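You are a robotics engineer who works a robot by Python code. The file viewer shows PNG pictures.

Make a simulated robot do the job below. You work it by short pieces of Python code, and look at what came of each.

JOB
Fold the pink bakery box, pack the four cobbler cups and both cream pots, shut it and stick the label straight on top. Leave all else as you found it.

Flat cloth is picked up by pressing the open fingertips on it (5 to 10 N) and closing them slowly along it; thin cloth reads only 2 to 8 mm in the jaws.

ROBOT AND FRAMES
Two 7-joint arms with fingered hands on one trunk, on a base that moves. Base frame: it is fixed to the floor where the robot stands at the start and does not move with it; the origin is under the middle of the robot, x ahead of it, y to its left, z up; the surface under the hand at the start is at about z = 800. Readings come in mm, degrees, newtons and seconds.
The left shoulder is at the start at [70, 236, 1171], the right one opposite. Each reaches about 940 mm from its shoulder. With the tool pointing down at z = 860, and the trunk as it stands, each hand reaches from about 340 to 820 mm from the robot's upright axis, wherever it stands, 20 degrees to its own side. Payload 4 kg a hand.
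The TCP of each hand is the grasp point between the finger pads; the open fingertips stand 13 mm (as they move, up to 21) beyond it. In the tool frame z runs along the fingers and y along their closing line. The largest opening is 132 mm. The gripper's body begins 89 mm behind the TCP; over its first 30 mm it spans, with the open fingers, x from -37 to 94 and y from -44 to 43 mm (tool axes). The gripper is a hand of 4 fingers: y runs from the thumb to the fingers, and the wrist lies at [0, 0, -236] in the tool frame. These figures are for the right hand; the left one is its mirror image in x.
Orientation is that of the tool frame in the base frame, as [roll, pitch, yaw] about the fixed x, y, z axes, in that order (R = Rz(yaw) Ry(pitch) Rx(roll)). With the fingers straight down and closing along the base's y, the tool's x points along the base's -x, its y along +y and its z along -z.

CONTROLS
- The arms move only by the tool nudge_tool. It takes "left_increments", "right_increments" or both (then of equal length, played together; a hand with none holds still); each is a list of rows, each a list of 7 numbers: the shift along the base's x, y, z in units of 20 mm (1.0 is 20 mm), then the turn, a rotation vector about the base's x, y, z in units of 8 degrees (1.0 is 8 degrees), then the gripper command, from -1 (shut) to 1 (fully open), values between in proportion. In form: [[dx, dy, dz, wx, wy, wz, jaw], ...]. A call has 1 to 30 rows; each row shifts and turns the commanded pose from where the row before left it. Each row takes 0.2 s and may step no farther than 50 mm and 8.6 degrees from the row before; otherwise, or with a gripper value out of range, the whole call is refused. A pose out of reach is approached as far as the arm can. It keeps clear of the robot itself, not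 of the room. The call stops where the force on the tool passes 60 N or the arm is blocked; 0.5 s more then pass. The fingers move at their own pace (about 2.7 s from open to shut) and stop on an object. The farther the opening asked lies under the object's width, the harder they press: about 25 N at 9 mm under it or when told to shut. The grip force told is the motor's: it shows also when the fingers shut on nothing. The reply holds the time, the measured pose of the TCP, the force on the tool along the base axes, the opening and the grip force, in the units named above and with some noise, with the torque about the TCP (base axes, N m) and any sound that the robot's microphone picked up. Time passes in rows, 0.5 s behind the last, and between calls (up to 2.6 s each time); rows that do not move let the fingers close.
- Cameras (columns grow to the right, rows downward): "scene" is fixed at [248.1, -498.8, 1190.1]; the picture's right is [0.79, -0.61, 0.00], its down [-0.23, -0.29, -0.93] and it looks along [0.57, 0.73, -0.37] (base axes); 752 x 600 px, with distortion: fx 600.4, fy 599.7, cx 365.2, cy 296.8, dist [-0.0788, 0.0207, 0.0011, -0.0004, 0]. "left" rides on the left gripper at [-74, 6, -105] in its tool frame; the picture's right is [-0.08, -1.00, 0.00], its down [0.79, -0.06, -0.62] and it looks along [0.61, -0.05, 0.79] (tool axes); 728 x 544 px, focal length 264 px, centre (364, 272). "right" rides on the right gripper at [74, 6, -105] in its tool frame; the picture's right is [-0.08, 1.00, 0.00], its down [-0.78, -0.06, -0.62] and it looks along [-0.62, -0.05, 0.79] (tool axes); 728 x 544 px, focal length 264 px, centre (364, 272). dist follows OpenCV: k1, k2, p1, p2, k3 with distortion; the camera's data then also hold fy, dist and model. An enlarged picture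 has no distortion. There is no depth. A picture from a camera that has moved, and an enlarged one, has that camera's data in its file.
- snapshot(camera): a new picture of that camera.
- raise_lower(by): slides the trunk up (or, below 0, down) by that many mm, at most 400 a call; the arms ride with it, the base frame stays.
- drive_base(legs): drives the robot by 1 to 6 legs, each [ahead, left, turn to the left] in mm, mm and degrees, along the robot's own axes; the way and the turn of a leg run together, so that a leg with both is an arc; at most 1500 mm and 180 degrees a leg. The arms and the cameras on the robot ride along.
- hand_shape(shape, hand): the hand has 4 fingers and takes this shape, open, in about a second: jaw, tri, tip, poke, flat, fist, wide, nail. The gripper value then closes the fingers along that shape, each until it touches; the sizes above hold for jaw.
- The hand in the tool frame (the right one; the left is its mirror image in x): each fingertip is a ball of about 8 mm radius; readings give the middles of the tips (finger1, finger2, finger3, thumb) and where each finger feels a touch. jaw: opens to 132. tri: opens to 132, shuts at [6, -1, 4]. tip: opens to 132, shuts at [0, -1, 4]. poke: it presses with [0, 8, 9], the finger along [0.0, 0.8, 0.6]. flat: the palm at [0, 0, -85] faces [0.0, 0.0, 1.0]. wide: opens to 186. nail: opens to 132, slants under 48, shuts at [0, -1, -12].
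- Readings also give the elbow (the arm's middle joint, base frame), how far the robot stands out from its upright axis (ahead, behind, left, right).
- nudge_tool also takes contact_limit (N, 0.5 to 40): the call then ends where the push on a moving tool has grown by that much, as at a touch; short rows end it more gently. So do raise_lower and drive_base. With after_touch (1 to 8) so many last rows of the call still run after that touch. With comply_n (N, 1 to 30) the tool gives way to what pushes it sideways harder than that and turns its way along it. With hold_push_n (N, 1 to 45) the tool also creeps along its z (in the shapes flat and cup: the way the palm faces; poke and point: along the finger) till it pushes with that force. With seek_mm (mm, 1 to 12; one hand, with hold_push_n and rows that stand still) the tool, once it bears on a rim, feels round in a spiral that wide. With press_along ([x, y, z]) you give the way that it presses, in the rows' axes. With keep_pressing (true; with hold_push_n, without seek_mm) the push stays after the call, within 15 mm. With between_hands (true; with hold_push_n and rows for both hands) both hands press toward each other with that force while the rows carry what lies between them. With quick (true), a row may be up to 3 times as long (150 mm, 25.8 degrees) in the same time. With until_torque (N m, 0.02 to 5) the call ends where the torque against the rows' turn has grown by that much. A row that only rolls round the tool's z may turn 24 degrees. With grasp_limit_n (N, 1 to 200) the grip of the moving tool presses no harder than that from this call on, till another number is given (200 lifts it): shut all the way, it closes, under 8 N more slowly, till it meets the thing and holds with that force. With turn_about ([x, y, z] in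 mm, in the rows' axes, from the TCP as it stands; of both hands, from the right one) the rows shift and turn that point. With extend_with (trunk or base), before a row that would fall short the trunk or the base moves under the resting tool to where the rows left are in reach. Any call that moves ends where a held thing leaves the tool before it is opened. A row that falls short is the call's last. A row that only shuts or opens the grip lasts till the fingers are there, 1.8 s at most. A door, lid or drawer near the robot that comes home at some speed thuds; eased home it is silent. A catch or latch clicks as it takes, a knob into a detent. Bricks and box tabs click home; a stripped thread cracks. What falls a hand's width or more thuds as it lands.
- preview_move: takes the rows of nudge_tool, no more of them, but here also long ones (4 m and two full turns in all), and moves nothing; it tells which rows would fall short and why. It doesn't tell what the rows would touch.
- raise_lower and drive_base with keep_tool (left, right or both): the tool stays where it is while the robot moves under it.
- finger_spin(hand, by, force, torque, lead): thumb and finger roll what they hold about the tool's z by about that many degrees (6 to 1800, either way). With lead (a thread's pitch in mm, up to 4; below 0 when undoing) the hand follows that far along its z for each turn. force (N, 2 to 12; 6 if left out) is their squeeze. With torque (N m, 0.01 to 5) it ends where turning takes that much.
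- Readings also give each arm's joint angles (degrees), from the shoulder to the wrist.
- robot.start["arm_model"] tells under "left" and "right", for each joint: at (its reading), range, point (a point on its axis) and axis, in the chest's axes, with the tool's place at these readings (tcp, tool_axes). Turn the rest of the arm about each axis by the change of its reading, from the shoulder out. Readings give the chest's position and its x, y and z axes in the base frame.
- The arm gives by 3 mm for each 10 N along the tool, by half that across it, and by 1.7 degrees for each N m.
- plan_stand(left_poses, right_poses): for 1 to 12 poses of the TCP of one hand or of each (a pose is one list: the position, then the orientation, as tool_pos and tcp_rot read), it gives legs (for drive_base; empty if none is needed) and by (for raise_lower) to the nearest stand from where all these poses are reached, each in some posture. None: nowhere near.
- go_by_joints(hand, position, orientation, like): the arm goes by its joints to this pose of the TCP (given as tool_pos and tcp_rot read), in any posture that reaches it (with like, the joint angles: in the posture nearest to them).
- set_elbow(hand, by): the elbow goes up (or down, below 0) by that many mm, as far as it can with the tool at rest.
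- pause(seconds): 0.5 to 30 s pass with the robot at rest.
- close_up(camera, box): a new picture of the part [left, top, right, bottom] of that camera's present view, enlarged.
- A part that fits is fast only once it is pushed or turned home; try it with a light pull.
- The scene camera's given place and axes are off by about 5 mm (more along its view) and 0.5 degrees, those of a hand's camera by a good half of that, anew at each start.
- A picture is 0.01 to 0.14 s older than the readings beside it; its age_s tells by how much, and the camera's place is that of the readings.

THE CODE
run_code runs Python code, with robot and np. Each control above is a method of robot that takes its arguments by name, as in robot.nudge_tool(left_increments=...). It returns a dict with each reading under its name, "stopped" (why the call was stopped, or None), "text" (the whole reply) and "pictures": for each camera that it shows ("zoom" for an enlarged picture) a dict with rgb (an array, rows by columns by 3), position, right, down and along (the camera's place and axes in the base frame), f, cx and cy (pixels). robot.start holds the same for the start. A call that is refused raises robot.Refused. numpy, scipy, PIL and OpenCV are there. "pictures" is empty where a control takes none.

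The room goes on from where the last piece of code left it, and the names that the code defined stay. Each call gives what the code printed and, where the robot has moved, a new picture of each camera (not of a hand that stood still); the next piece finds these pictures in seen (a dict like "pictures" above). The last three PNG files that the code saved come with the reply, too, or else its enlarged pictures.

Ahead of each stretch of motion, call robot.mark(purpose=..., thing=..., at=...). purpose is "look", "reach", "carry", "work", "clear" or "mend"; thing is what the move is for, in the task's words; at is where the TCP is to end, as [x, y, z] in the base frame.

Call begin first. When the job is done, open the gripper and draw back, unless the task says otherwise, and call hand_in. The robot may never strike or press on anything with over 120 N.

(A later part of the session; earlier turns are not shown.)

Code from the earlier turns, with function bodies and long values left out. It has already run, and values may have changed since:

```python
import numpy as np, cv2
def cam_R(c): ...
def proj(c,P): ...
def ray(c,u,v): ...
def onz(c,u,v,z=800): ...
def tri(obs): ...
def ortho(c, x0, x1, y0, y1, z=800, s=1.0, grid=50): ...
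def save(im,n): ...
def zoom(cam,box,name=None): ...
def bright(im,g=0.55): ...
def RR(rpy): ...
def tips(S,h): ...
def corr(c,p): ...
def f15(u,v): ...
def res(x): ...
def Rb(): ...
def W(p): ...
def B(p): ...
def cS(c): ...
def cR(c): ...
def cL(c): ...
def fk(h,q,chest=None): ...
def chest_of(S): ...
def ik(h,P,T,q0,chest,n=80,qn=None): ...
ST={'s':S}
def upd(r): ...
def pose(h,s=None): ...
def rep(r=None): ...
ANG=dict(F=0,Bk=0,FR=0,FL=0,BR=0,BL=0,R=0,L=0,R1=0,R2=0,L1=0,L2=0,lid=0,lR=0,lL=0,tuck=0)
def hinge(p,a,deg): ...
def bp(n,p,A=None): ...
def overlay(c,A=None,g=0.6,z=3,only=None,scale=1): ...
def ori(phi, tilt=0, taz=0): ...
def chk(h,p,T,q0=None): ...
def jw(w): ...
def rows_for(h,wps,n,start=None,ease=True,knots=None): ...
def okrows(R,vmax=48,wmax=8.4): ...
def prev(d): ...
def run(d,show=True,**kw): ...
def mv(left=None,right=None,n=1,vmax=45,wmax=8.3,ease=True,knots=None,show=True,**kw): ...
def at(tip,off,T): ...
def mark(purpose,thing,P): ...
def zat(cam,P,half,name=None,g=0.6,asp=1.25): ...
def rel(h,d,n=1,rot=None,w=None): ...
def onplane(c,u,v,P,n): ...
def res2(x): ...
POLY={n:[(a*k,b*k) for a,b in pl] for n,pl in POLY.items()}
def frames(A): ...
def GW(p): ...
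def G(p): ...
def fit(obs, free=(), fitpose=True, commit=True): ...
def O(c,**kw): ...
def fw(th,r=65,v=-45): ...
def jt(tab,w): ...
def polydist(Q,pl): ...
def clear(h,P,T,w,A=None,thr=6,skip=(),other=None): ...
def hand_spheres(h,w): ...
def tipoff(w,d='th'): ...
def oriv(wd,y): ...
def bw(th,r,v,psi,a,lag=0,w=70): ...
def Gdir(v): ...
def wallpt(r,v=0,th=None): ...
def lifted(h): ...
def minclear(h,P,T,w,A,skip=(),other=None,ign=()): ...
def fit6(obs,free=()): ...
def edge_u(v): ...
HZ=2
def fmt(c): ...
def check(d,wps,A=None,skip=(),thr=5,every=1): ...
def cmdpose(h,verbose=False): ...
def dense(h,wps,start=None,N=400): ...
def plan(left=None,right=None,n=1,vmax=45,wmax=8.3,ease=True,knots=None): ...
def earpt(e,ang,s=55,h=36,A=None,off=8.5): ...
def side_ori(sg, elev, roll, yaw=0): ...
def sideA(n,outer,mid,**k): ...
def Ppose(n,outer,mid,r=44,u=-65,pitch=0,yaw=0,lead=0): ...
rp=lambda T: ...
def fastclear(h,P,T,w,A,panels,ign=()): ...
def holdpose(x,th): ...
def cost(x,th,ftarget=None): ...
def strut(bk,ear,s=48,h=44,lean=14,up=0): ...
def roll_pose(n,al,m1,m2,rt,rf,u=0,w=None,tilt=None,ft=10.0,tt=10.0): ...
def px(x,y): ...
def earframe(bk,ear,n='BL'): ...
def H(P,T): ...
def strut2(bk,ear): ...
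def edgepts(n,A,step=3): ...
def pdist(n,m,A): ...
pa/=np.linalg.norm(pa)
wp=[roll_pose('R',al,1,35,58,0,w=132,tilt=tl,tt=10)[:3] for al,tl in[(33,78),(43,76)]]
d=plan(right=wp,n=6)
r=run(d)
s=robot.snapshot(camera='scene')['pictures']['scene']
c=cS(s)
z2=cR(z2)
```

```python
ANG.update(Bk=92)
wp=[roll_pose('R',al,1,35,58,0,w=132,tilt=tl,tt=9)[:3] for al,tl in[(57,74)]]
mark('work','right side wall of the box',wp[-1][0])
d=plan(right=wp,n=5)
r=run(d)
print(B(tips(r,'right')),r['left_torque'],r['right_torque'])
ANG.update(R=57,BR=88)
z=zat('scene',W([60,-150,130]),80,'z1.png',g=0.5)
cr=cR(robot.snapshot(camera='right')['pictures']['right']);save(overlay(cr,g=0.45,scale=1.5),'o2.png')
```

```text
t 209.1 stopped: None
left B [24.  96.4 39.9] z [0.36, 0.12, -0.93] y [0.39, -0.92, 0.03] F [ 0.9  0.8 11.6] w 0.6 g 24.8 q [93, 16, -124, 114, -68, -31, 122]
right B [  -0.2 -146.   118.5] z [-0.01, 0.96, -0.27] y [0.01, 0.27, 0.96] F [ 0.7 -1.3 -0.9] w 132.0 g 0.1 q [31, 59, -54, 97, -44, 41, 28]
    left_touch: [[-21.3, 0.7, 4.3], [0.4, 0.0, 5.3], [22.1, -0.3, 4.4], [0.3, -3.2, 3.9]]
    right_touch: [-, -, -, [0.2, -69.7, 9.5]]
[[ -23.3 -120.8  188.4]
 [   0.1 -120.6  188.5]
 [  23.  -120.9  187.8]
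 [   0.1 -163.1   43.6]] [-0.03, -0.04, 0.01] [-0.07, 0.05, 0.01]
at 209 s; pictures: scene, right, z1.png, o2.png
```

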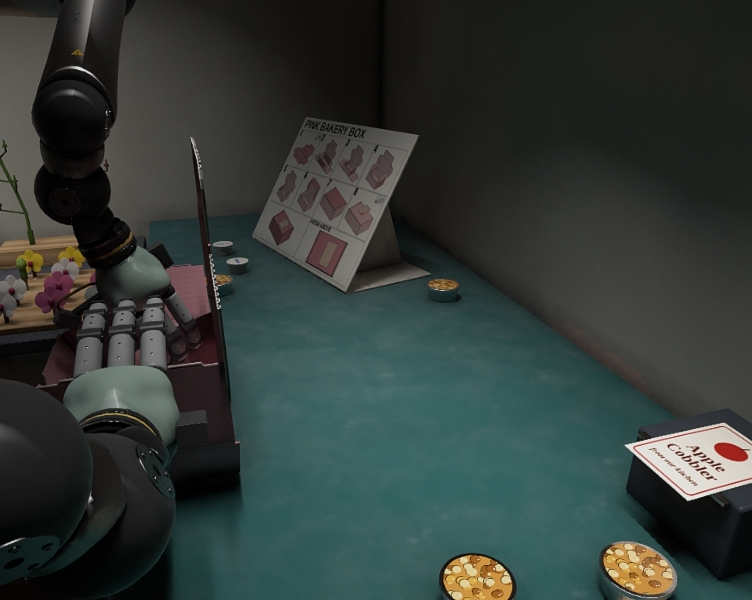

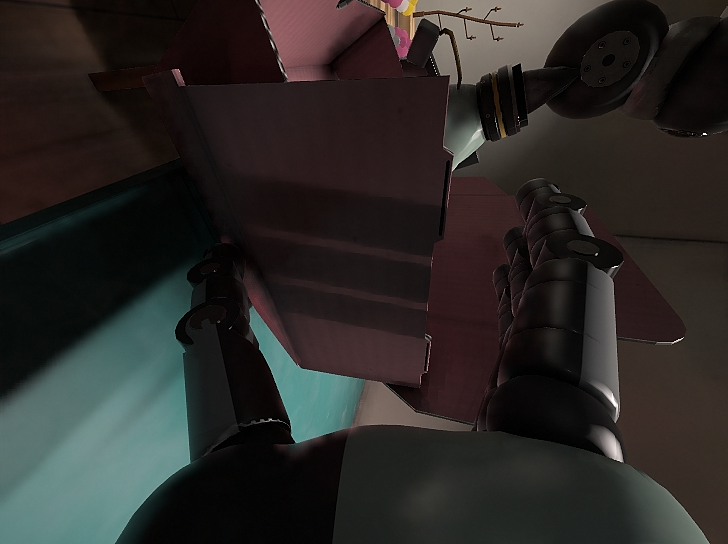

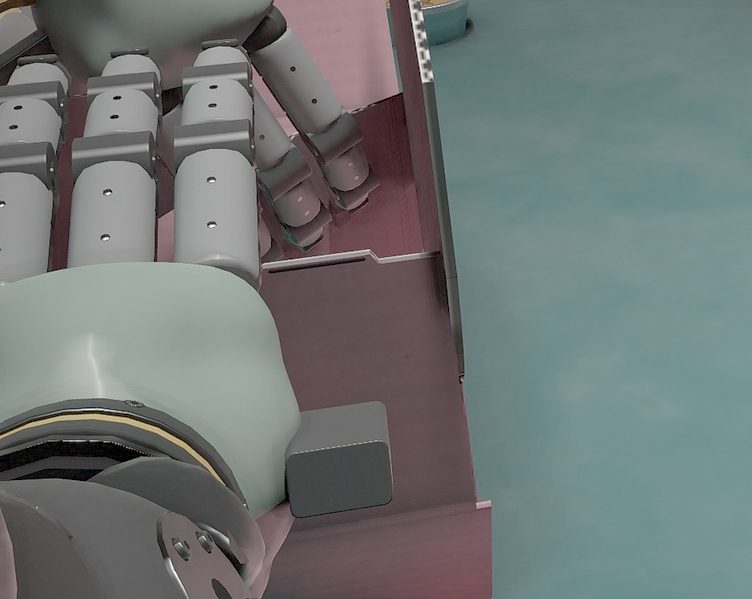

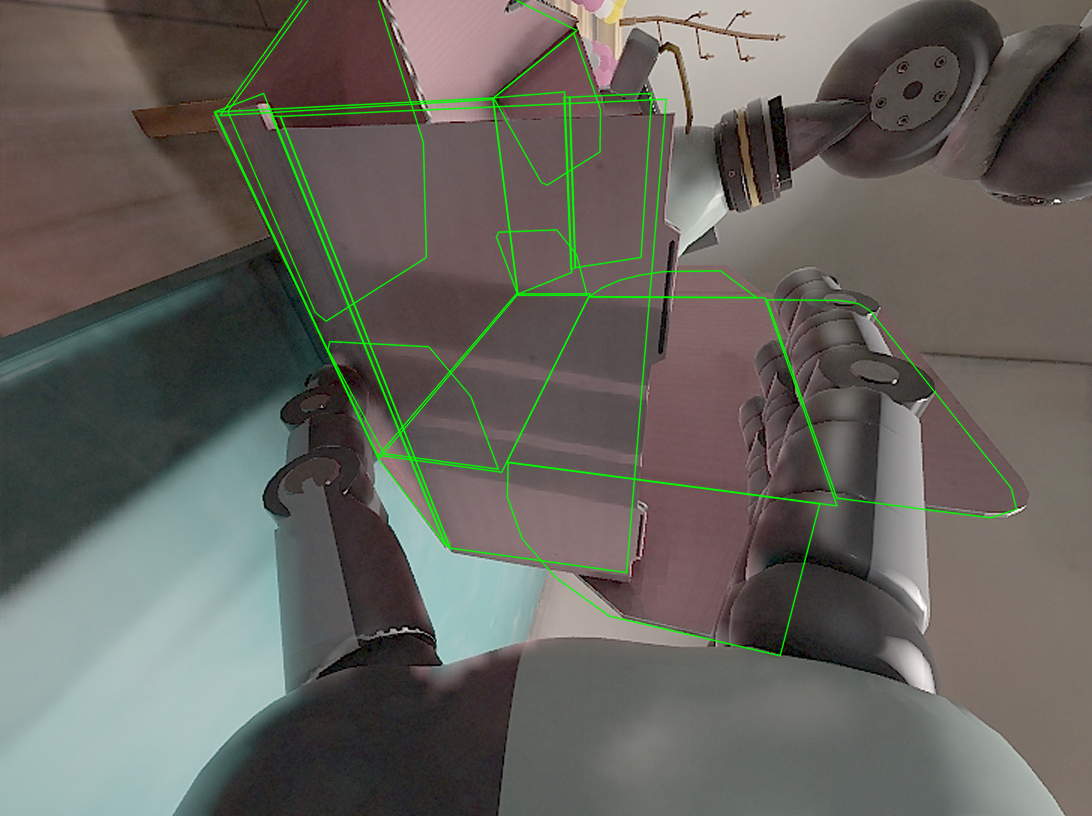

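```python
KF=[(66,1,35,58,66,30),(76,1,35,58,62,18),(85,1,36,58,60,10),(86,2,55,58,60,10),(87,3,72,58,60,10),(87,10,85,58,60,10),(88,25,90,56,56,10),(88,45,90,50,46,10),(88,65,90,42,43,10),(89,80,90,37,43,10),(90,90,90,35,43,10)]
for al,m1,m2,rt,rf,ft in KF:
    P,T,w,A=roll_pose('R',al,m1,m2,rt,rf,ft=ft,tt=9)
    A.update(BR=90,FR=90 if al>80 else 78,F=65 if al+m1+m2<165 else 88)
    y=Rb().T@T[:,1]
    print(al,m1,m2,'abs',al+m1+m2,B(P),'tilt %.0f w %.0f'%(np.degrees(np.arctan2(y[2],y[1])),w),fmt(clear('right',P,T,max(w,0),A,thr=5,other=('left',*pose('left'),0))))
```

```text
66 1 35 abs 102 [   0.  -167.7  100.8] tilt 100 w 82 {'R': [(-0.8, 'thtip'), (4.2, 'thdist')]}
76 1 35 abs 112 [  -0.  -144.9  103.4] tilt 84 w 75 {'R': [(-0.8, 'thtip'), (4.2, 'thdist')]}
85 1 36 abs 122 [  -0.  -125.1  102.9] tilt 70 w 71 {'R': [(-0.8, 'thtip'), (4.3, 'thdist')], 'R2': [(-1.1, 'f1tip'), (-1.1, 'f2tip'), (-1.1, 'f3tip')]}
86 2 55 abs 143 [  -0.  -113.8   98. ] tilt 55 w 69 {'R': [(-0.8, 'thtip'), (4.0, 'thdist')], 'R2': [(-1.0, 'f1tip'), (-1.0, 'f2tip'), (-1.0, 'f3tip')]}
87 3 72 abs 162 [  -0.  -105.6   90.7] tilt 42 w 65 {'R': [(-0.8, 'thtip'), (3.6, 'thdist')], 'R2': [(-1.0, 'f1tip'), (-1.0, 'f2tip'), (-1.0, 'f3tip')]}
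87 10 85 abs 182 [   0.  -100.9   81. ] tilt 27 w 60 {'R': [(-0.8, 'thtip'), (2.9, 'thdist')], 'R2': [(-0.9, 'f1tip'), (-0.9, 'f2tip'), (-0.9, 'f3tip')]}
88 25 90 abs 203 [   0.  -100.2   69.7] tilt 13 w 51 {'BR': [(4.9, 'thtip')], 'R': [(-0.8, 'thtip'), (2.3, 'thdist')], 'R2': [(-0.8, 'f1tip'), (-0.8, 'f2tip'), (-0.8, 'f3tip')]}
88 45 90 abs 223 [  -0.  -106.3   60.3] tilt 10 w 37 {'BR': [(4.8, 'thtip')], 'R': [(-0.8, 'thtip'), (2.5, 'thdist')], 'R2': [(-0.5, 'f1tip'), (-0.5, 'f2tip'), (-0.5, 'f3tip')]}
88 65 90 abs 243 [  -0.  -111.3   50.4] tilt 7 w 25 {'BR': [(4.5, 'thtip')], 'R': [(-0.8, 'thtip'), (2.6, 'thdist')], 'R2': [(-0.2, 'f1tip'), (-0.2, 'f2tip'), (-0.2, 'f3tip')]}
89 80 90 abs 259 [  -0.  -114.8   43.8] tilt 3 w 16 {'FR': [(4.8, 'thtip')], 'BR': [(3.8, 'thtip')], 'R': [(-0.8, 'thtip'), (2.7, 'thdist')], 'R2': [(0.1, 'f1tip'), (0.1, 'f2tip'), (0.1, 'f3tip')]}
90 90 90 abs 270 [  -0.  -117.5   40.8] tilt -1 w 9 {'FR': [(4.3, 'thtip'), (4.4, 'f1tip')], 'BR': [(3.2, 'thtip'), (4.4, 'f3tip')], 'R': [(-0.8, 'thtip'), (2.7, 'thdist')], 'R2': [(0.2, 'f1tip'), (0.2, 'f2tip'), (0.2, 'f3tip')]}
at 209 s; pictures: none, as the robot has not moved
```

```python
def rp(n,al,m1,m2,rt,rf,**k): return roll_pose(n,al,m1,m2,rt,rf,tt=k.pop('tt',9),**k)[:3]
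wp=[rp('R',70,1,35,58,0,w=132,tilt=74),rp('R',81,1,35,58,0,w=106,tilt=76),rp('R',84,1,35,58,0,w=73,tilt=76),rp('R',86,2,55,58,60),rp('R',87,3,72,58,60),rp('R',87,8,83,58,60)]
kn=[3,3,4,4,2.5,2.5]
d=plan(right=wp,knots=kn,n=21);prev(d)
ps=rows_for('right',wp,len(d['right_increments']),knots=kn)[1]
w=132
for i,((P,T),row) in enumerate(zip(ps,d['right_increments'])):
    w+=np.clip((row[6]+1)*66-w,-9.5,9.5)
    th=B(P+T@tipoff(w));f=B(P+T@tipoff(w,'f'))
    al=np.degrees(np.arctan2(th[2]-2,-th[1]-122.3)+np.arcsin(9.5/np.hypot(th[2]-2,th[1]+122.3)))
    A=dict(ANG,R=al,R1=1,R2=35,BR=90)
    q=(f-frames(A)['R2'][:3,3])@frames(A)['R2'][:3,:3]
    print(i,'w %.0f al %.0f'%(w,al),'f in R2 (r, off)',round(-q[1]-206.5,1),round(-q[2],1),fmt(clear('right',P,T,w,A,thr=3,skip=('R',),other=('left',*pose('left'),0))))
```

```text
21 rows: every row is in reach
right fingertips at the last pose, as now bent (base frame): [[383.0, 88.0, 915.0], [404.0, 80.0, 915.0], [425.0, 71.0, 916.0], [356.0, -44.0, 842.0]]
0 w 132 al 60 f in R2 (r, off) 120.3 -37.4 {}
1 w 132 al 64 f in R2 (r, off) 122.4 -26.2 {}
2 w 132 al 68 f in R2 (r, off) 123.4 -15.9 {}
3 w 130 al 71 f in R2 (r, off) 121.9 -8.2 {}
4 w 121 al 75 f in R2 (r, off) 112.3 5.0 {}
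5 w 111 al 79 f in R2 (r, off) 101.5 13.7 {}
6 w 105 al 81 f in R2 (r, off) 93.5 17.3 {}
7 w 96 al 82 f in R2 (r, off) 84.3 17.6 {}
8 w 86 al 83 f in R2 (r, off) 74.9 16.8 {}
9 w 77 al 84 f in R2 (r, off) 65.7 15.8 {}
10 w 73 al 84 f in R2 (r, off) 61.0 14.2 {}
11 w 72 al 82 f in R2 (r, off) 62.0 3.1 {'R2': [(-5.2, 'f1tip'), (-5.2, 'f2tip'), (-5.2, 'f3tip')]}
12 w 70 al 83 f in R2 (r, off) 61.4 -3.6 {'R2': [(-7.7, 'f1tip'), (-7.7, 'f2tip'), (-7.7, 'f3tip')]}
13 w 69 al 85 f in R2 (r, off) 60.3 -8.4 {'R2': [(-7.7, 'f1dist'), (-7.7, 'f2dist'), (-7.7, 'f3dist')]}
14 w 69 al 86 f in R2 (r, off) 59.8 -14.4 {'R2': [(-8.8, 'f1dist'), (-8.8, 'f2dist'), (-8.8, 'f3dist')]}
15 w 67 al 87 f in R2 (r, off) 57.7 -21.2 {'R2': [(-9.5, 'f1dist'), (-9.5, 'f1mid'), (-9.5, 'f2dist')]}
16 w 65 al 87 f in R2 (r, off) 54.6 -27.7 {'R2': [(-9.6, 'f1mid'), (-9.6, 'f2mid'), (-9.6, 'f3mid')]}
17 w 64 al 87 f in R2 (r, off) 51.7 -34.9 {'R2': [(-8.4, 'f1mid'), (-8.4, 'f2mid'), (-8.4, 'f3mid')]}
18 w 62 al 87 f in R2 (r, off) 47.7 -39.8 {'R2': [(-8.7, 'f1mid'), (-8.7, 'f2mid'), (-8.7, 'f3mid')]}
19 w 61 al 87 f in R2 (r, off) 44.3 -44.1 {'R2': [(-8.9, 'f1prox'), (-8.9, 'f2prox'), (-8.9, 'f3prox')]}
20 w 61 al 87 f in R2 (r, off) 42.9 -46.9 {'R2': [(-9.1, 'f1prox'), (-9.1, 'f2prox'), (-9.1, 'f3prox')]}
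at 209 s; pictures: scene
```

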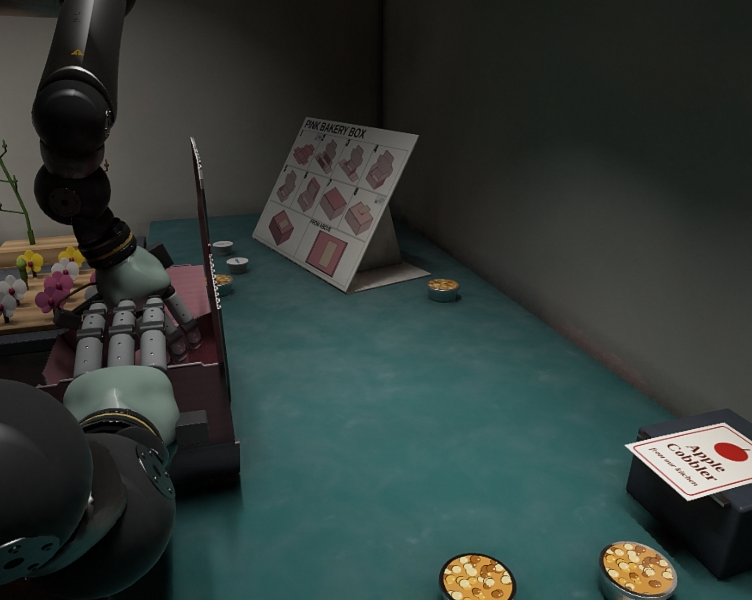

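```python
mark('work','right side wall of the box',wp[-1][0])
dd={'right_increments':d['right_increments'][:13]}
r=run(dd,grasp_limit_n=14)
print(B(tips(r,'right')),r['left_torque'],r['right_torque'])
ANG.update(R=84,BR=90,R2=42,FR=86)
c=cS(robot.snapshot(camera='scene')['pictures']['scene']);save(overlay(c,scale=2)[200:1100,0:900],'o.png')
cr=cR(robot.snapshot(camera='right')['pictures']['right']);save(overlay(cr,g=0.45,scale=1.5),'o2.png')
```

```text
t 212.2 stopped: None
left B [24.1 96.6 40.2] z [0.36, 0.12, -0.93] y [0.39, -0.92, 0.03] F [ 0.5  2.1 13.7] w 0.0 g 25.2 q [93, 16, -124, 114, -68, -31, 122]
right B [  -1.1 -124.3  100.6] z [0.0, 0.91, -0.41] y [-0.0, 0.41, 0.91] F [-0.1 -1.1 -1.7] w 89.3 g 4.9 q [33, 58, -55, 101, -46, 29, 30]
    left_touch: [[-20.8, 1.1, 5.3], [-0.7, 0.2, 4.6], [22.3, -1.3, 3.7], [-0.5, -2.6, 2.8]]
    right_touch: [-, -, -, [0.2, -60.6, 10.3]]
[[ -24.4 -101.   141.1]
 [  -0.6 -100.7  140.4]
 [  22.1 -102.1  140.4]
 [  -0.4 -147.6   38.4]] [-0.04, -0.04, -0.02] [-0.06, 0.01, 0.02]
at 212 s; pictures: scene, right, o.png, o2.png
```

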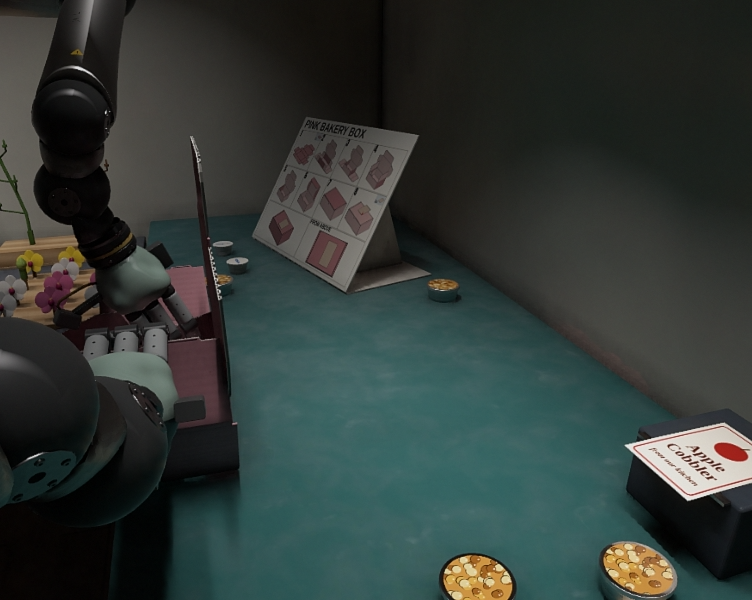

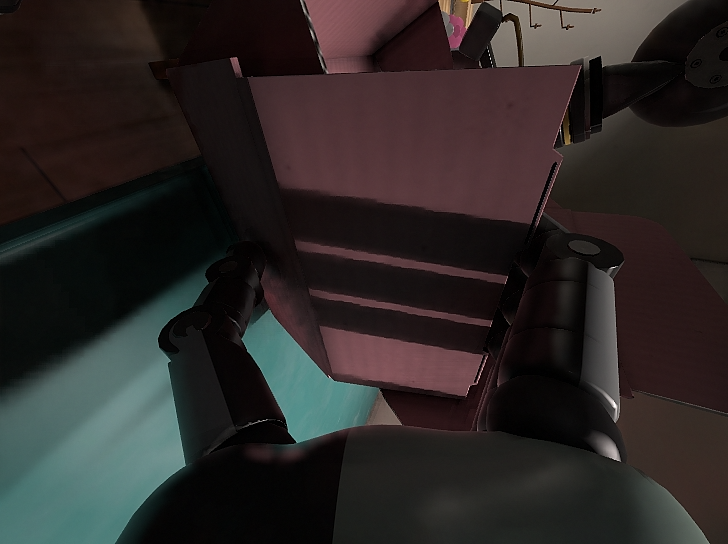

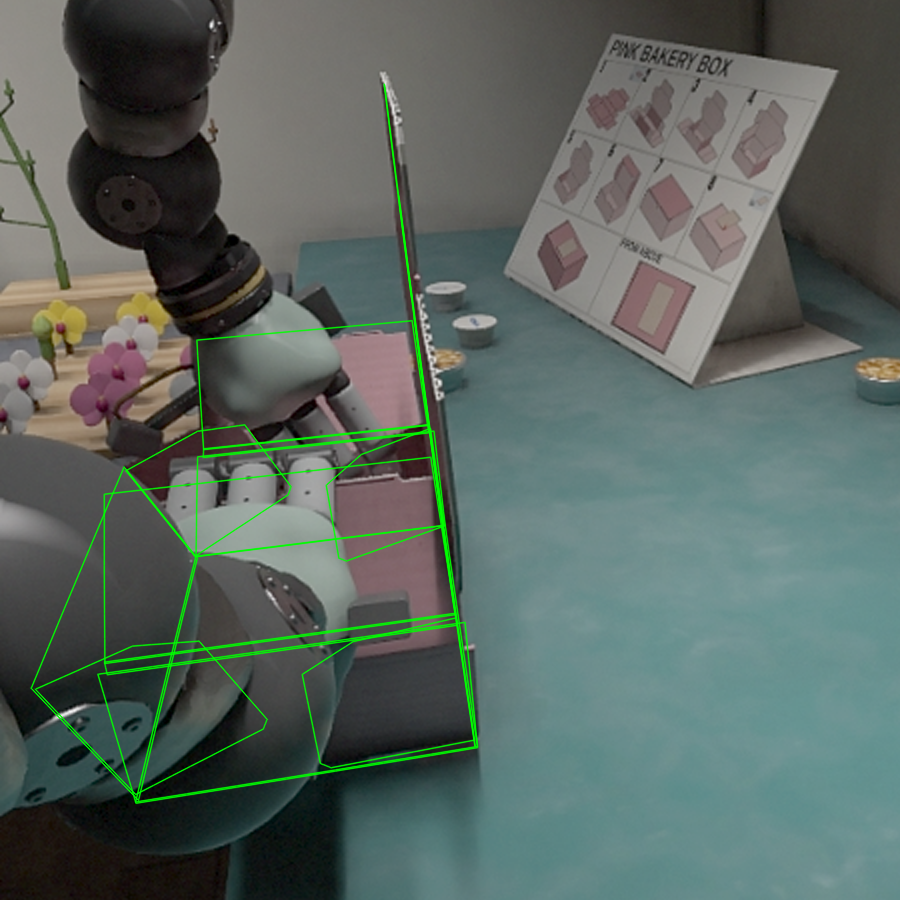

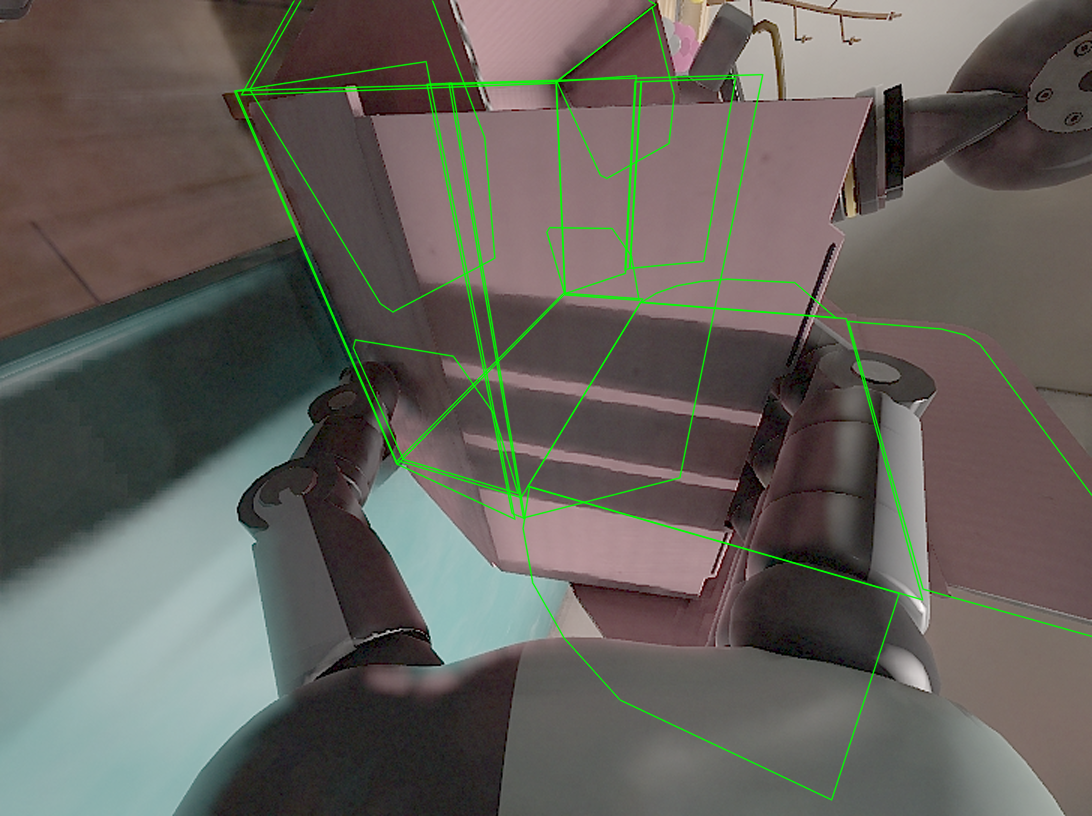

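```python
print(ST['s']['right_fingertips'])
cr=cR(seen['right'])
fit(O(cr,inRF=(582,66),inRB=(466,396),outRF=(231,58)),free=('R','R2'),fitpose=False,commit=False)
def fpose(n,al,m1,m2,rf,tilt,w,u=0,ft=9.5):
    sg=1 if n=='L' else -1;A=dict(ANG,**{n:al,n+'1':m1,n+'2':m2})
    f=bp(n+'2',[u,sg*(206.5+rf),1.5-ft],A)
    y=np.array([0,-sg*np.cos(np.radians(tilt)),np.sin(np.radians(tilt))]);wd=np.array([0,sg*y[2],-sg*y[1]]);T=oriv(wd,y)
    return at(f,tipoff(max(w,0),'f'),T),T,w,A
for al,m1,m2,tl in [(36,1,35,78),(42,1,37,78),(55,1,42,76),(70,1,49,70),(84,2,58,53),(87,2,73,40),(87,3,90,26)]:
    P,T,w,A=fpose('R',al,m1,m2,58,tl,64)
    P2,T2,w2,_=roll_pose('R',al,m1,m2,58,58);y=Rb().T@T2[:,1]
    print(al,m1+m2,B(P),'line tilt %.0f w %.0f'%(np.degrees(np.arctan2(y[2],y[1])),w2),'thumb',B(P+T@tipoff(64)),fmt(clear('right',P,T,64,A,thr=12,skip=('FR','BR'),other=('left',*pose('left'),0))))
```

```text
[[23.1, 46.6, 4.7], [-0.7, 46.0, 5.4], [-23.4, 45.3, 4.1], [-0.4, -66.3, 4.0]]
centre(table frame) [-205.5  -23.6] yaw -21.4 {'R': 71.8, 'R2': 22.6} res [5.7 4.9 5.2]
36 36 [   0.  -231.3   65.6] line tilt 119 w 69 thumb [  -0.  -236.1   23.7] {'R2': [(-0.3, 'f1tip'), (-0.3, 'f2tip'), (-0.3, 'f3tip')], 'table': [(4.5, 'thprox'), (5.5, 'thmid'), (10.2, 'thdist')]}
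42 38 [   0.  -218.2   75.8] line tilt 112 w 69 thumb [   0.  -223.    33.9] {'R2': [(-0.3, 'f1tip'), (-0.3, 'f2tip'), (-0.3, 'f3tip')]}
55 43 [  -0.  -187.1   92.3] line tilt 96 w 69 thumb [  -0.  -193.4   50.6] {'R2': [(-0.3, 'f1tip'), (-0.3, 'f2tip'), (-0.3, 'f3tip')]}
70 50 [   0.  -149.3  100.6] line tilt 76 w 68 thumb [   0.  -159.9   59.8] {'R': [(5.3, 'thtip'), (10.1, 'thdist')], 'R1': [(8.9, 'thtip')], 'R2': [(-0.3, 'f1tip'), (-0.3, 'f2tip'), (-0.3, 'f3tip')]}
84 60 [  -0.  -118.1   99.2] line tilt 55 w 67 thumb [  -0.  -140.2   63.2] {'R': [(1.1, 'thtip'), (5.8, 'thdist')], 'R1': [(9.4, 'thtip'), (11.0, 'thdist')], 'R2': [(-0.3, 'f1tip'), (-0.3, 'f2tip'), (-0.3, 'f3tip')]}
87 75 [   0.  -108.4   91.9] line tilt 42 w 64 thumb [   0.  -138.    61.8] {'lR': [(8.3, 'block')], 'R': [(2.3, 'thtip'), (6.6, 'thdist')], 'R1': [(11.9, 'thtip')], 'R2': [(-0.3, 'f1tip'), (-0.3, 'f2tip'), (-0.3, 'f3tip')]}
87 93 [   0.  -106.6   83.3] line tilt 29 w 59 thumb [  -0.  -142.6   61.3] {'lR': [(7.5, 'block')], 'R': [(6.9, 'thtip'), (10.4, 'thdist')], 'R2': [(-0.3, 'f1tip'), (-0.3, 'f2tip'), (-0.3, 'f3tip')]}
at 212 s; pictures: none, as the robot has not moved
```

```python
z=zat('scene',W([60,-150,90]),95,'z1.png',g=0.45)
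z2=zat('scene',W([75,-60,230]),110,'z2.png',g=0.6)
cl=cL(robot.snapshot(camera='left')['pictures']['left']);save(overlay(cl,g=0.45,scale=1.5),'o3.png')
```

```text
at 212 s; pictures: z1.png, z2.png, o3.png
```

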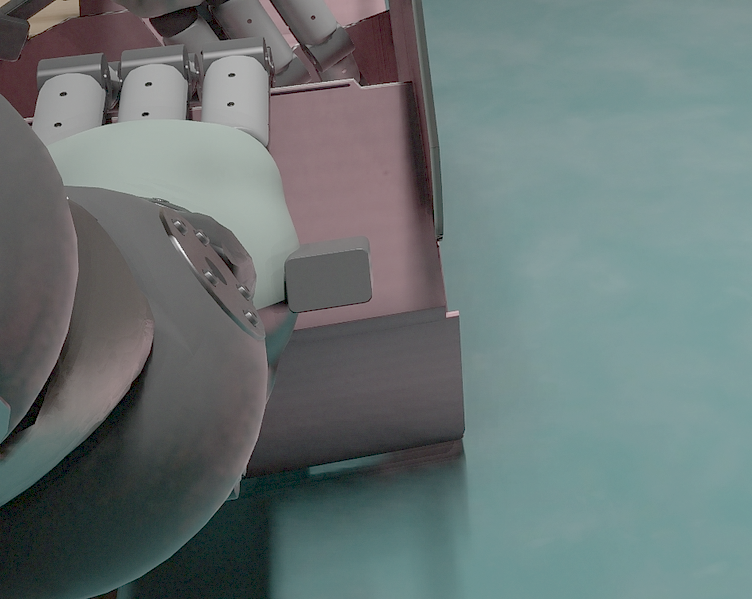

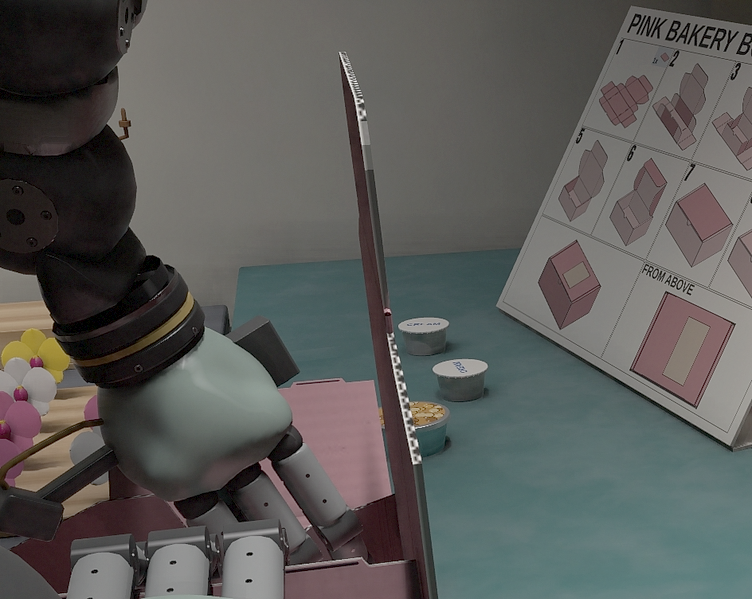

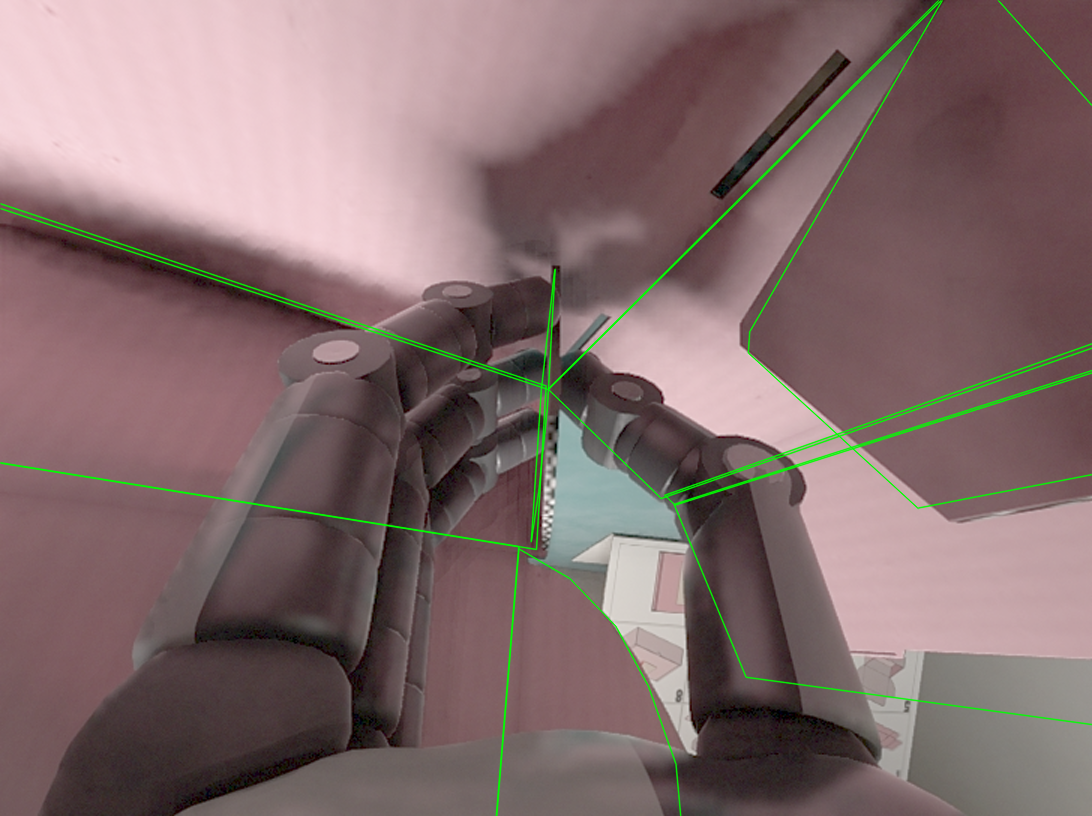

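```python
def Tside(n,tilt):
    sg=1 if n=='L' else -1
    y=np.array([0,-sg*np.cos(np.radians(tilt)),np.sin(np.radians(tilt))]);return oriv(np.array([0,sg*y[2],-sg*y[1]]),y)
def thp(n,v,z,tilt,w,u=0):
    T=Tside(n,tilt);return at([u,v,z],tipoff(w),T),T,w
wp=[thp('R',-153,42,71,132),thp('R',-205,36,78,132),thp('R',-262,36,79,100),thp('R',-260,32,78,64)]
kn=[5,3,3.5,4]
d=plan(right=wp,knots=kn,n=16);prev(d)
ps=rows_for('right',wp,len(d['right_increments']),knots=kn)[1]
w=75
for i,((P,T),row) in enumerate(zip(ps,d['right_increments'])):
    w+=np.clip((row[6]+1)*66-w,-9.5,9.5)
    th=B(P+T@tipoff(w));f=B(P+T@tipoff(w,'f'))
    al=np.degrees(np.arctan2(th[2]-2,-th[1]-122.3)+np.arcsin(9.5/np.hypot(th[2]-2,th[1]+122.3)))
    print(i,'w %.0f al %.0f'%(w,al),th[1:],f[1:],[fmt(clear('right',P,T,w,dict(ANG,R=min(70,max(al,a0)),R2=35),thr=8,skip=('R','FR','BR'))) for a0 in(28,42)])
```

```text
16 rows: every row is in reach
right fingertips at the last pose, as now bent (base frame): [[308.0, -104.0, 918.0], [329.0, -113.0, 918.0], [350.0, -122.0, 916.0], [320.0, -135.0, 810.0]]
0 w 77 al 82 [-139.9   57.1] [-100.7  143.9] [{'R1': [(6.1, 'thdist'), (6.2, 'thmid')], 'R2': [(-1.3, 'f1mid'), (-1.2, 'f2mid'), (-1.1, 'f3mid')]}, {'R1': [(6.1, 'thdist'), (6.2, 'thmid')], 'R2': [(-1.3, 'f1mid'), (-1.2, 'f2mid'), (-1.1, 'f3mid')]}]
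1 w 87 al 80 [-141.5   56.4] [-100.   152.6] [{'R1': [(6.2, 'thdist'), (6.2, 'thmid')], 'R2': [(3.8, 'f1mid'), (3.9, 'f2mid'), (4.0, 'f3mid')]}, {'R1': [(6.2, 'thdist'), (6.2, 'thmid')], 'R2': [(3.8, 'f1mid'), (3.9, 'f2mid'), (4.0, 'f3mid')]}]
2 w 96 al 78 [-143.6   55.6] [-100.4  161.4] [{'R1': [(6.6, 'thdist'), (6.9, 'thmid')]}, {'R1': [(6.6, 'thdist'), (6.9, 'thmid')]}]
3 w 106 al 75 [-146.2   53.4] [-101.7  168.9] [{}, {}]
4 w 115 al 70 [-149.4   49.9] [-103.9  175.2] [{}, {}]
5 w 125 al 62 [-155.8   44.8] [-111.7  180.5] [{}, {}]
6 w 132 al 42 [-177.    39.2] [-137.   183.8] [{'R1': [(1.1, 'thdist'), (1.9, 'thmid'), (6.0, 'thtip')], 'R2': [(2.6, 'thdist'), (2.6, 'thmid')]}, {'R1': [(1.1, 'thdist'), (1.9, 'thmid'), (6.0, 'thtip')], 'R2': [(2.6, 'thdist'), (2.6, 'thmid')]}]
7 w 132 al 30 [-200.7   36.6] [-167.   182.8] [{'R1': [(-0.7, 'thtip'), (1.4, 'thdist')], 'R2': [(-0.0, 'thtip'), (1.5, 'thdist')]}, {}]
8 w 122 al 25 [-221.4   38.2] [-191.7  175.5] [{}, {}]
9 w 113 al 21 [-244.4   37.9] [-217.3  166.1] [{}, {}]
10 w 104 al 18 [-259.9   36.9] [-235.3  155.9] [{}, {}]
11 w 94 al 18 [-261.7   36.2] [-238.9  145.9] [{}, {}]
12 w 84 al 17 [-261.4   35.3] [-239.9  135.5] [{}, {}]
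13 w 75 al 17 [-260.8   34.1] [-240.7  124.9] [{}, {}]
14 w 66 al 17 [-260.1   33.8] [-241.6  115.2] [{'R2': [(3.3, 'f1tip'), (3.3, 'f2tip'), (3.3, 'f3tip')]}, {}]
15 w 64 al 16 [-260.   32.] [-241.7  111.9] [{'R2': [(2.1, 'f1tip'), (2.1, 'f2tip'), (2.1, 'f3tip')]}, {}]
at 212 s; pictures: scene
```

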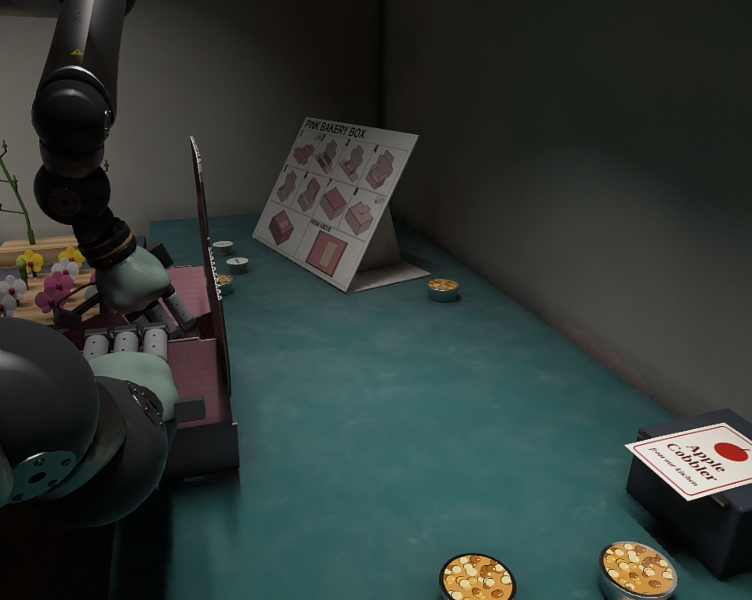

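```python
wp=[thp('R',-153,42,71,132),thp('R',-205,36,78,132),thp('R',-254,36,79,100),thp('R',-252,33,78,64)]
kn=[4,3,3.5,4]
d=plan(right=wp,knots=kn,n=15)
for row in d['right_increments'][:6]: row[6]=1.0
mark('mend','right side wall of the box',wp[-1][0])
r=run(d)
print(B(tips(r,'right')),r['right_fingertips'])
ANG.update(R=38,BR=88,R2=35,FR=70)
c=cS(robot.snapshot(camera='scene')['pictures']['scene']);save(overlay(c,scale=2)[200:1100,0:900],'o.png')
cr=cR(robot.snapshot(camera='right')['pictures']['right']);save(overlay(cr,g=0.45,scale=1.5),'o2.png')
```

```text
t 216.4 stopped: None
left B [24.  96.3 39.8] z [0.36, 0.12, -0.93] y [0.39, -0.92, 0.03] F [-0.2 -0.6 12.9] w 0.0 g 25.3 q [92, 16, -124, 114, -68, -31, 121]
right B [   1.5 -246.6   75. ] z [-0.0, 0.98, -0.2] y [0.0, 0.2, 0.98] F [-0.5 -0.4  1.5] w 69.5 g 4.6 q [38, 60, -66, 76, -50, 61, 10]
    left_touch: [[-20.5, 0.8, 5.1], [0.4, 0.5, 5.0], [22.7, -0.1, 3.4], [0.0, -2.9, 2.5]]
    right_touch: [[26.9, 41.9, 14.0], -, -, -]
[[ -20.9 -232.8  115.4]
 [   1.3 -234.   113.4]
 [  24.  -233.6  112.2]
 [   1.5 -252.3   28.6]] [[22.4, 42.3, 5.3], [0.2, 40.2, 4.5], [-22.5, 39.1, 5.1], [-0.1, -46.6, 3.9]]
at 216 s; pictures: scene, right, o.png, o2.png
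```

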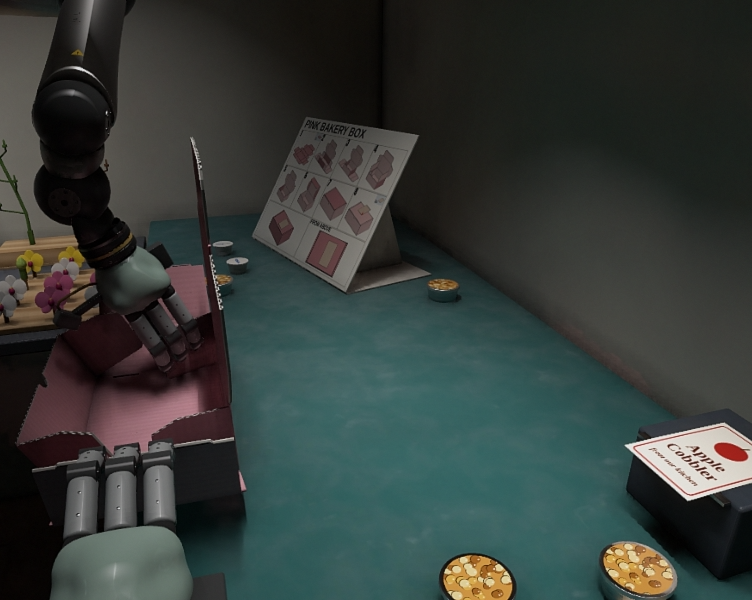

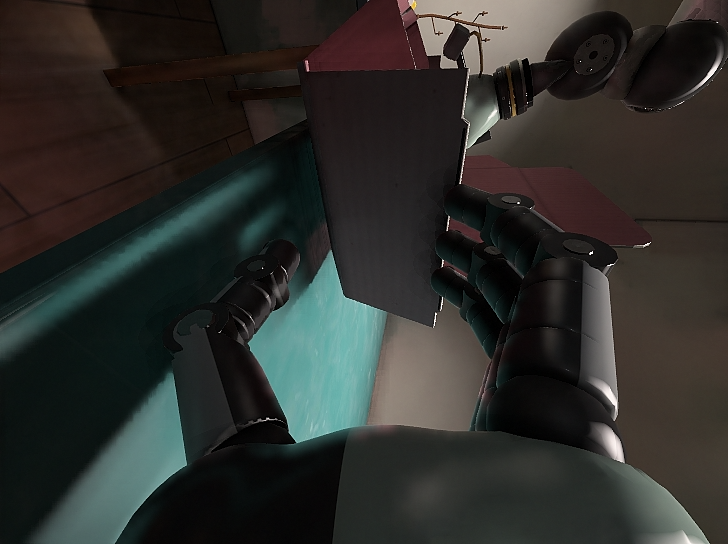

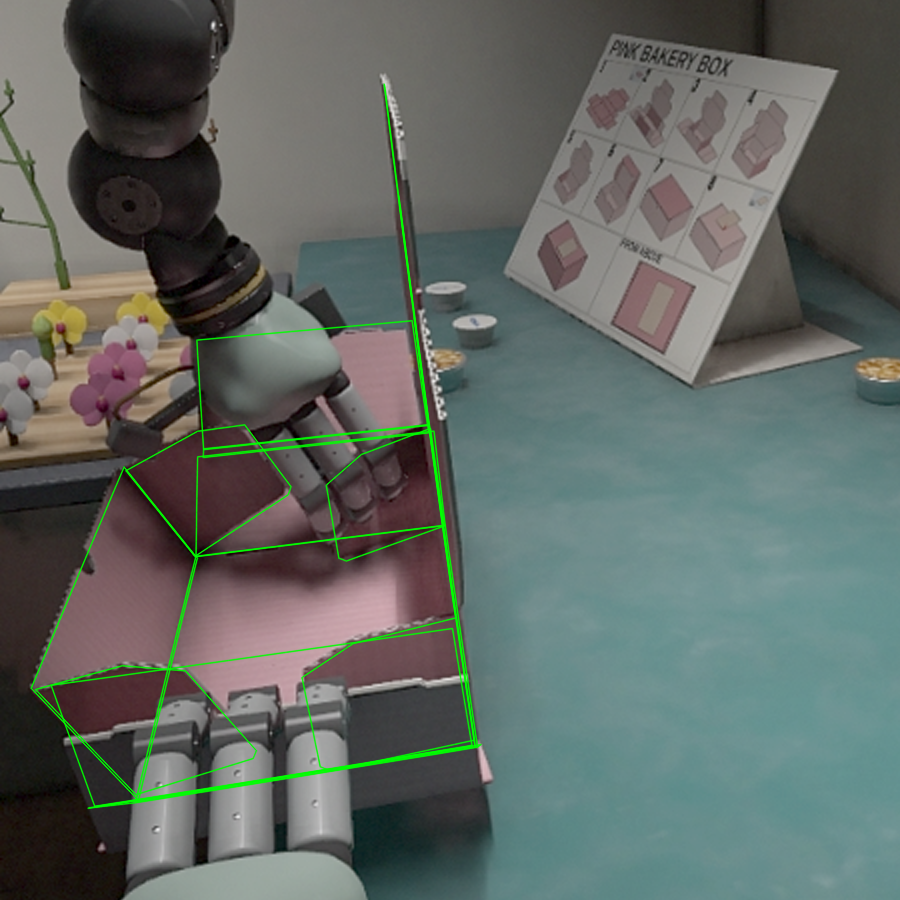

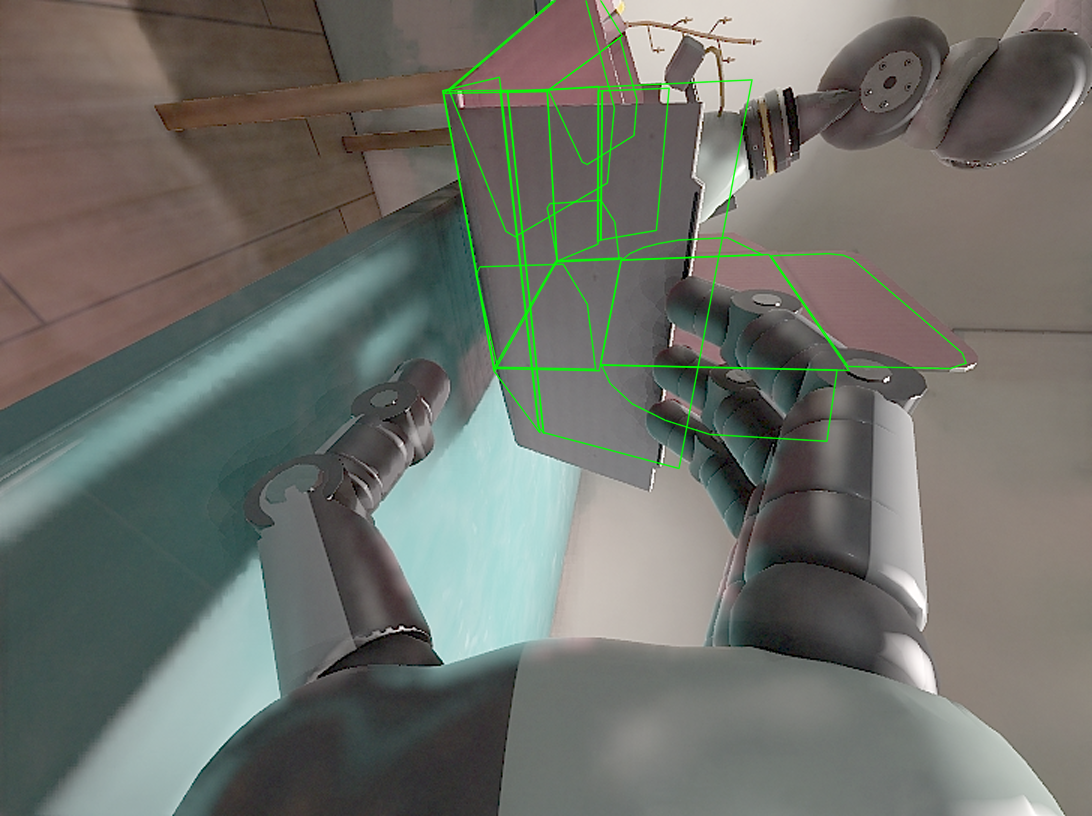

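```python
s=robot.snapshot(camera='right');print({k:s[k] for k in s if k.startswith('right_') })
cr=cR(s['pictures']['right'])
def px(x,y): return ((x+.5)/2-.5,(y+200+.5)/2-.5)
obs=O(cr,inRF=(467,69),inRB=(435,326))+O(c,inRF=px(65,738),inRB=px(464,677),outRB=px(492,779),outRF=px(98,848),lidhR=px(460,616),fwR=px(33,688))
fit(obs,free=('R','R2','F'),fitpose=True,commit=False)
```

```text
{}
centre(table frame) [-203.4  -26.8] yaw -21.1 {'R': 27.8, 'R2': 43.1, 'F': 64.6} res [0.4 1.6 1.7 1.  0.3 0.5 2.7 2. ]
at 216 s; pictures: none, as the robot has not moved
```

```python
fit(obs,free=('R','R2','F'),fitpose=True,commit=True)
KF=[(40,1,43,67,78),(55,1,45,64,76),(70,1,50,62,70),(82,2,58,62,54),(85,2,74,62,43),(86,3,90,62,33)]
wp=[]
for al,m1,m2,rf,tl in KF:
    P,T,w,A=fpose('R',al,m1,m2,rf,tl,67);wp.append((P,T,67))
    print(al,m1+m2,B(P),'thumb',B(P+T@tipoff(67)),fmt(clear('right',P,T,67,A,thr=12,skip=('FR','BR','R2'),other=('left',*pose('left'),0))))
kn=[2.5,2.5,2.5,3,2,2]
d=plan(right=wp,knots=kn,n=18)
for row in d['right_increments']: row[6]=jw(68)
prev(d)
```

```text
centre(table frame) [-203.4  -26.8] yaw -21.1 {'R': 27.8, 'R2': 43.1, 'F': 64.6} res [0.4 1.6 1.7 1.  0.3 0.5 2.7 2. ]
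40 44 [   0.  -217.5   82.3] thumb [   0.  -222.6   38.9] {}
55 46 [  -0.  -183.3   96.8] thumb [  -0.  -189.9   53.6] {}
70 51 [   0.  -146.8  102.3] thumb [   0.  -157.9   60. ] {'R': [(3.3, 'thtip'), (8.1, 'thdist')], 'R1': [(7.7, 'thtip'), (10.6, 'thdist')]}
82 60 [   0.  -119.8  101. ] thumb [   0.  -142.1   63.4] {'R': [(0.8, 'thtip'), (5.4, 'thdist')], 'R1': [(8.5, 'thtip'), (10.0, 'thdist')]}
85 76 [   0.  -108.    91.1] thumb [   0.  -137.1   58.5] {'lR': [(8.9, 'block')], 'R': [(-0.5, 'thtip'), (3.8, 'thdist')]}
86 93 [   0.  -103.7   78.9] thumb [   0.  -138.    51.9] {'lR': [(7.9, 'block')], 'R': [(1.9, 'thtip'), (5.7, 'thdist')]}
18 rows: every row is in reach
right fingertips at the last pose, as now bent (base frame): [[372.0, 55.0, 898.0], [393.0, 45.0, 897.0], [414.0, 36.0, 896.0], [366.0, -24.0, 850.0]]
at 216 s; pictures: scene
```

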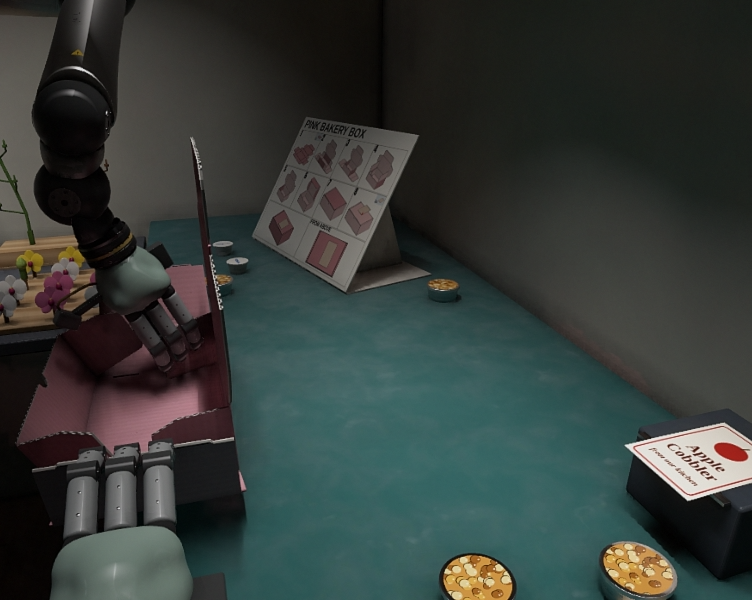

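```python
mark('work','right side wall of the box',wp[-1][0])
R_=d['right_increments']
r=run({'right_increments':R_[:8]})
print(B(tips(r,'right')),r['right_fingertips'])
ANG.update(R=62,BR=89,R2=47,FR=72)
cr=cR(robot.snapshot(camera='right')['pictures']['right']);save(overlay(cr,g=0.45,scale=1.5),'o2.png')
```

```text
t 218.5 stopped: None
left B [22.4 99.4 39.7] z [0.36, 0.12, -0.93] y [0.38, -0.92, 0.03] F [-1.   0.6 11. ] w 0.0 g 24.9 q [92, 16, -124, 114, -68, -31, 121]
right B [   0.7 -162.5  102.4] z [0.01, 0.95, -0.3] y [0.0, 0.3, 0.95] F [ 0.4 -1.3  0.8] w 69.7 g 0.1 q [32, 60, -56, 93, -45, 42, 24]
    left_touch: [[-20.4, 1.3, 5.7], [0.4, -0.4, 5.4], [23.1, 0.3, 4.1], [-0.5, -3.2, 2.3]]
    right_touch: [[27.0, 43.1, 14.6], [-4.8, 44.5, 14.7], [-26.0, 44.6, 14.0], [0.7, -38.1, 8.1]]
[[ -22.4 -144.1  142.1]
 [   0.6 -144.9  141.7]
 [  24.3 -144.3  142.6]
 [   1.  -171.2   57.7]] [[23.2, 43.3, 5.5], [0.2, 42.7, 5.1], [-23.5, 43.8, 5.6], [-0.4, -45.3, 5.0]]
at 218 s; pictures: scene, right, o2.png
```

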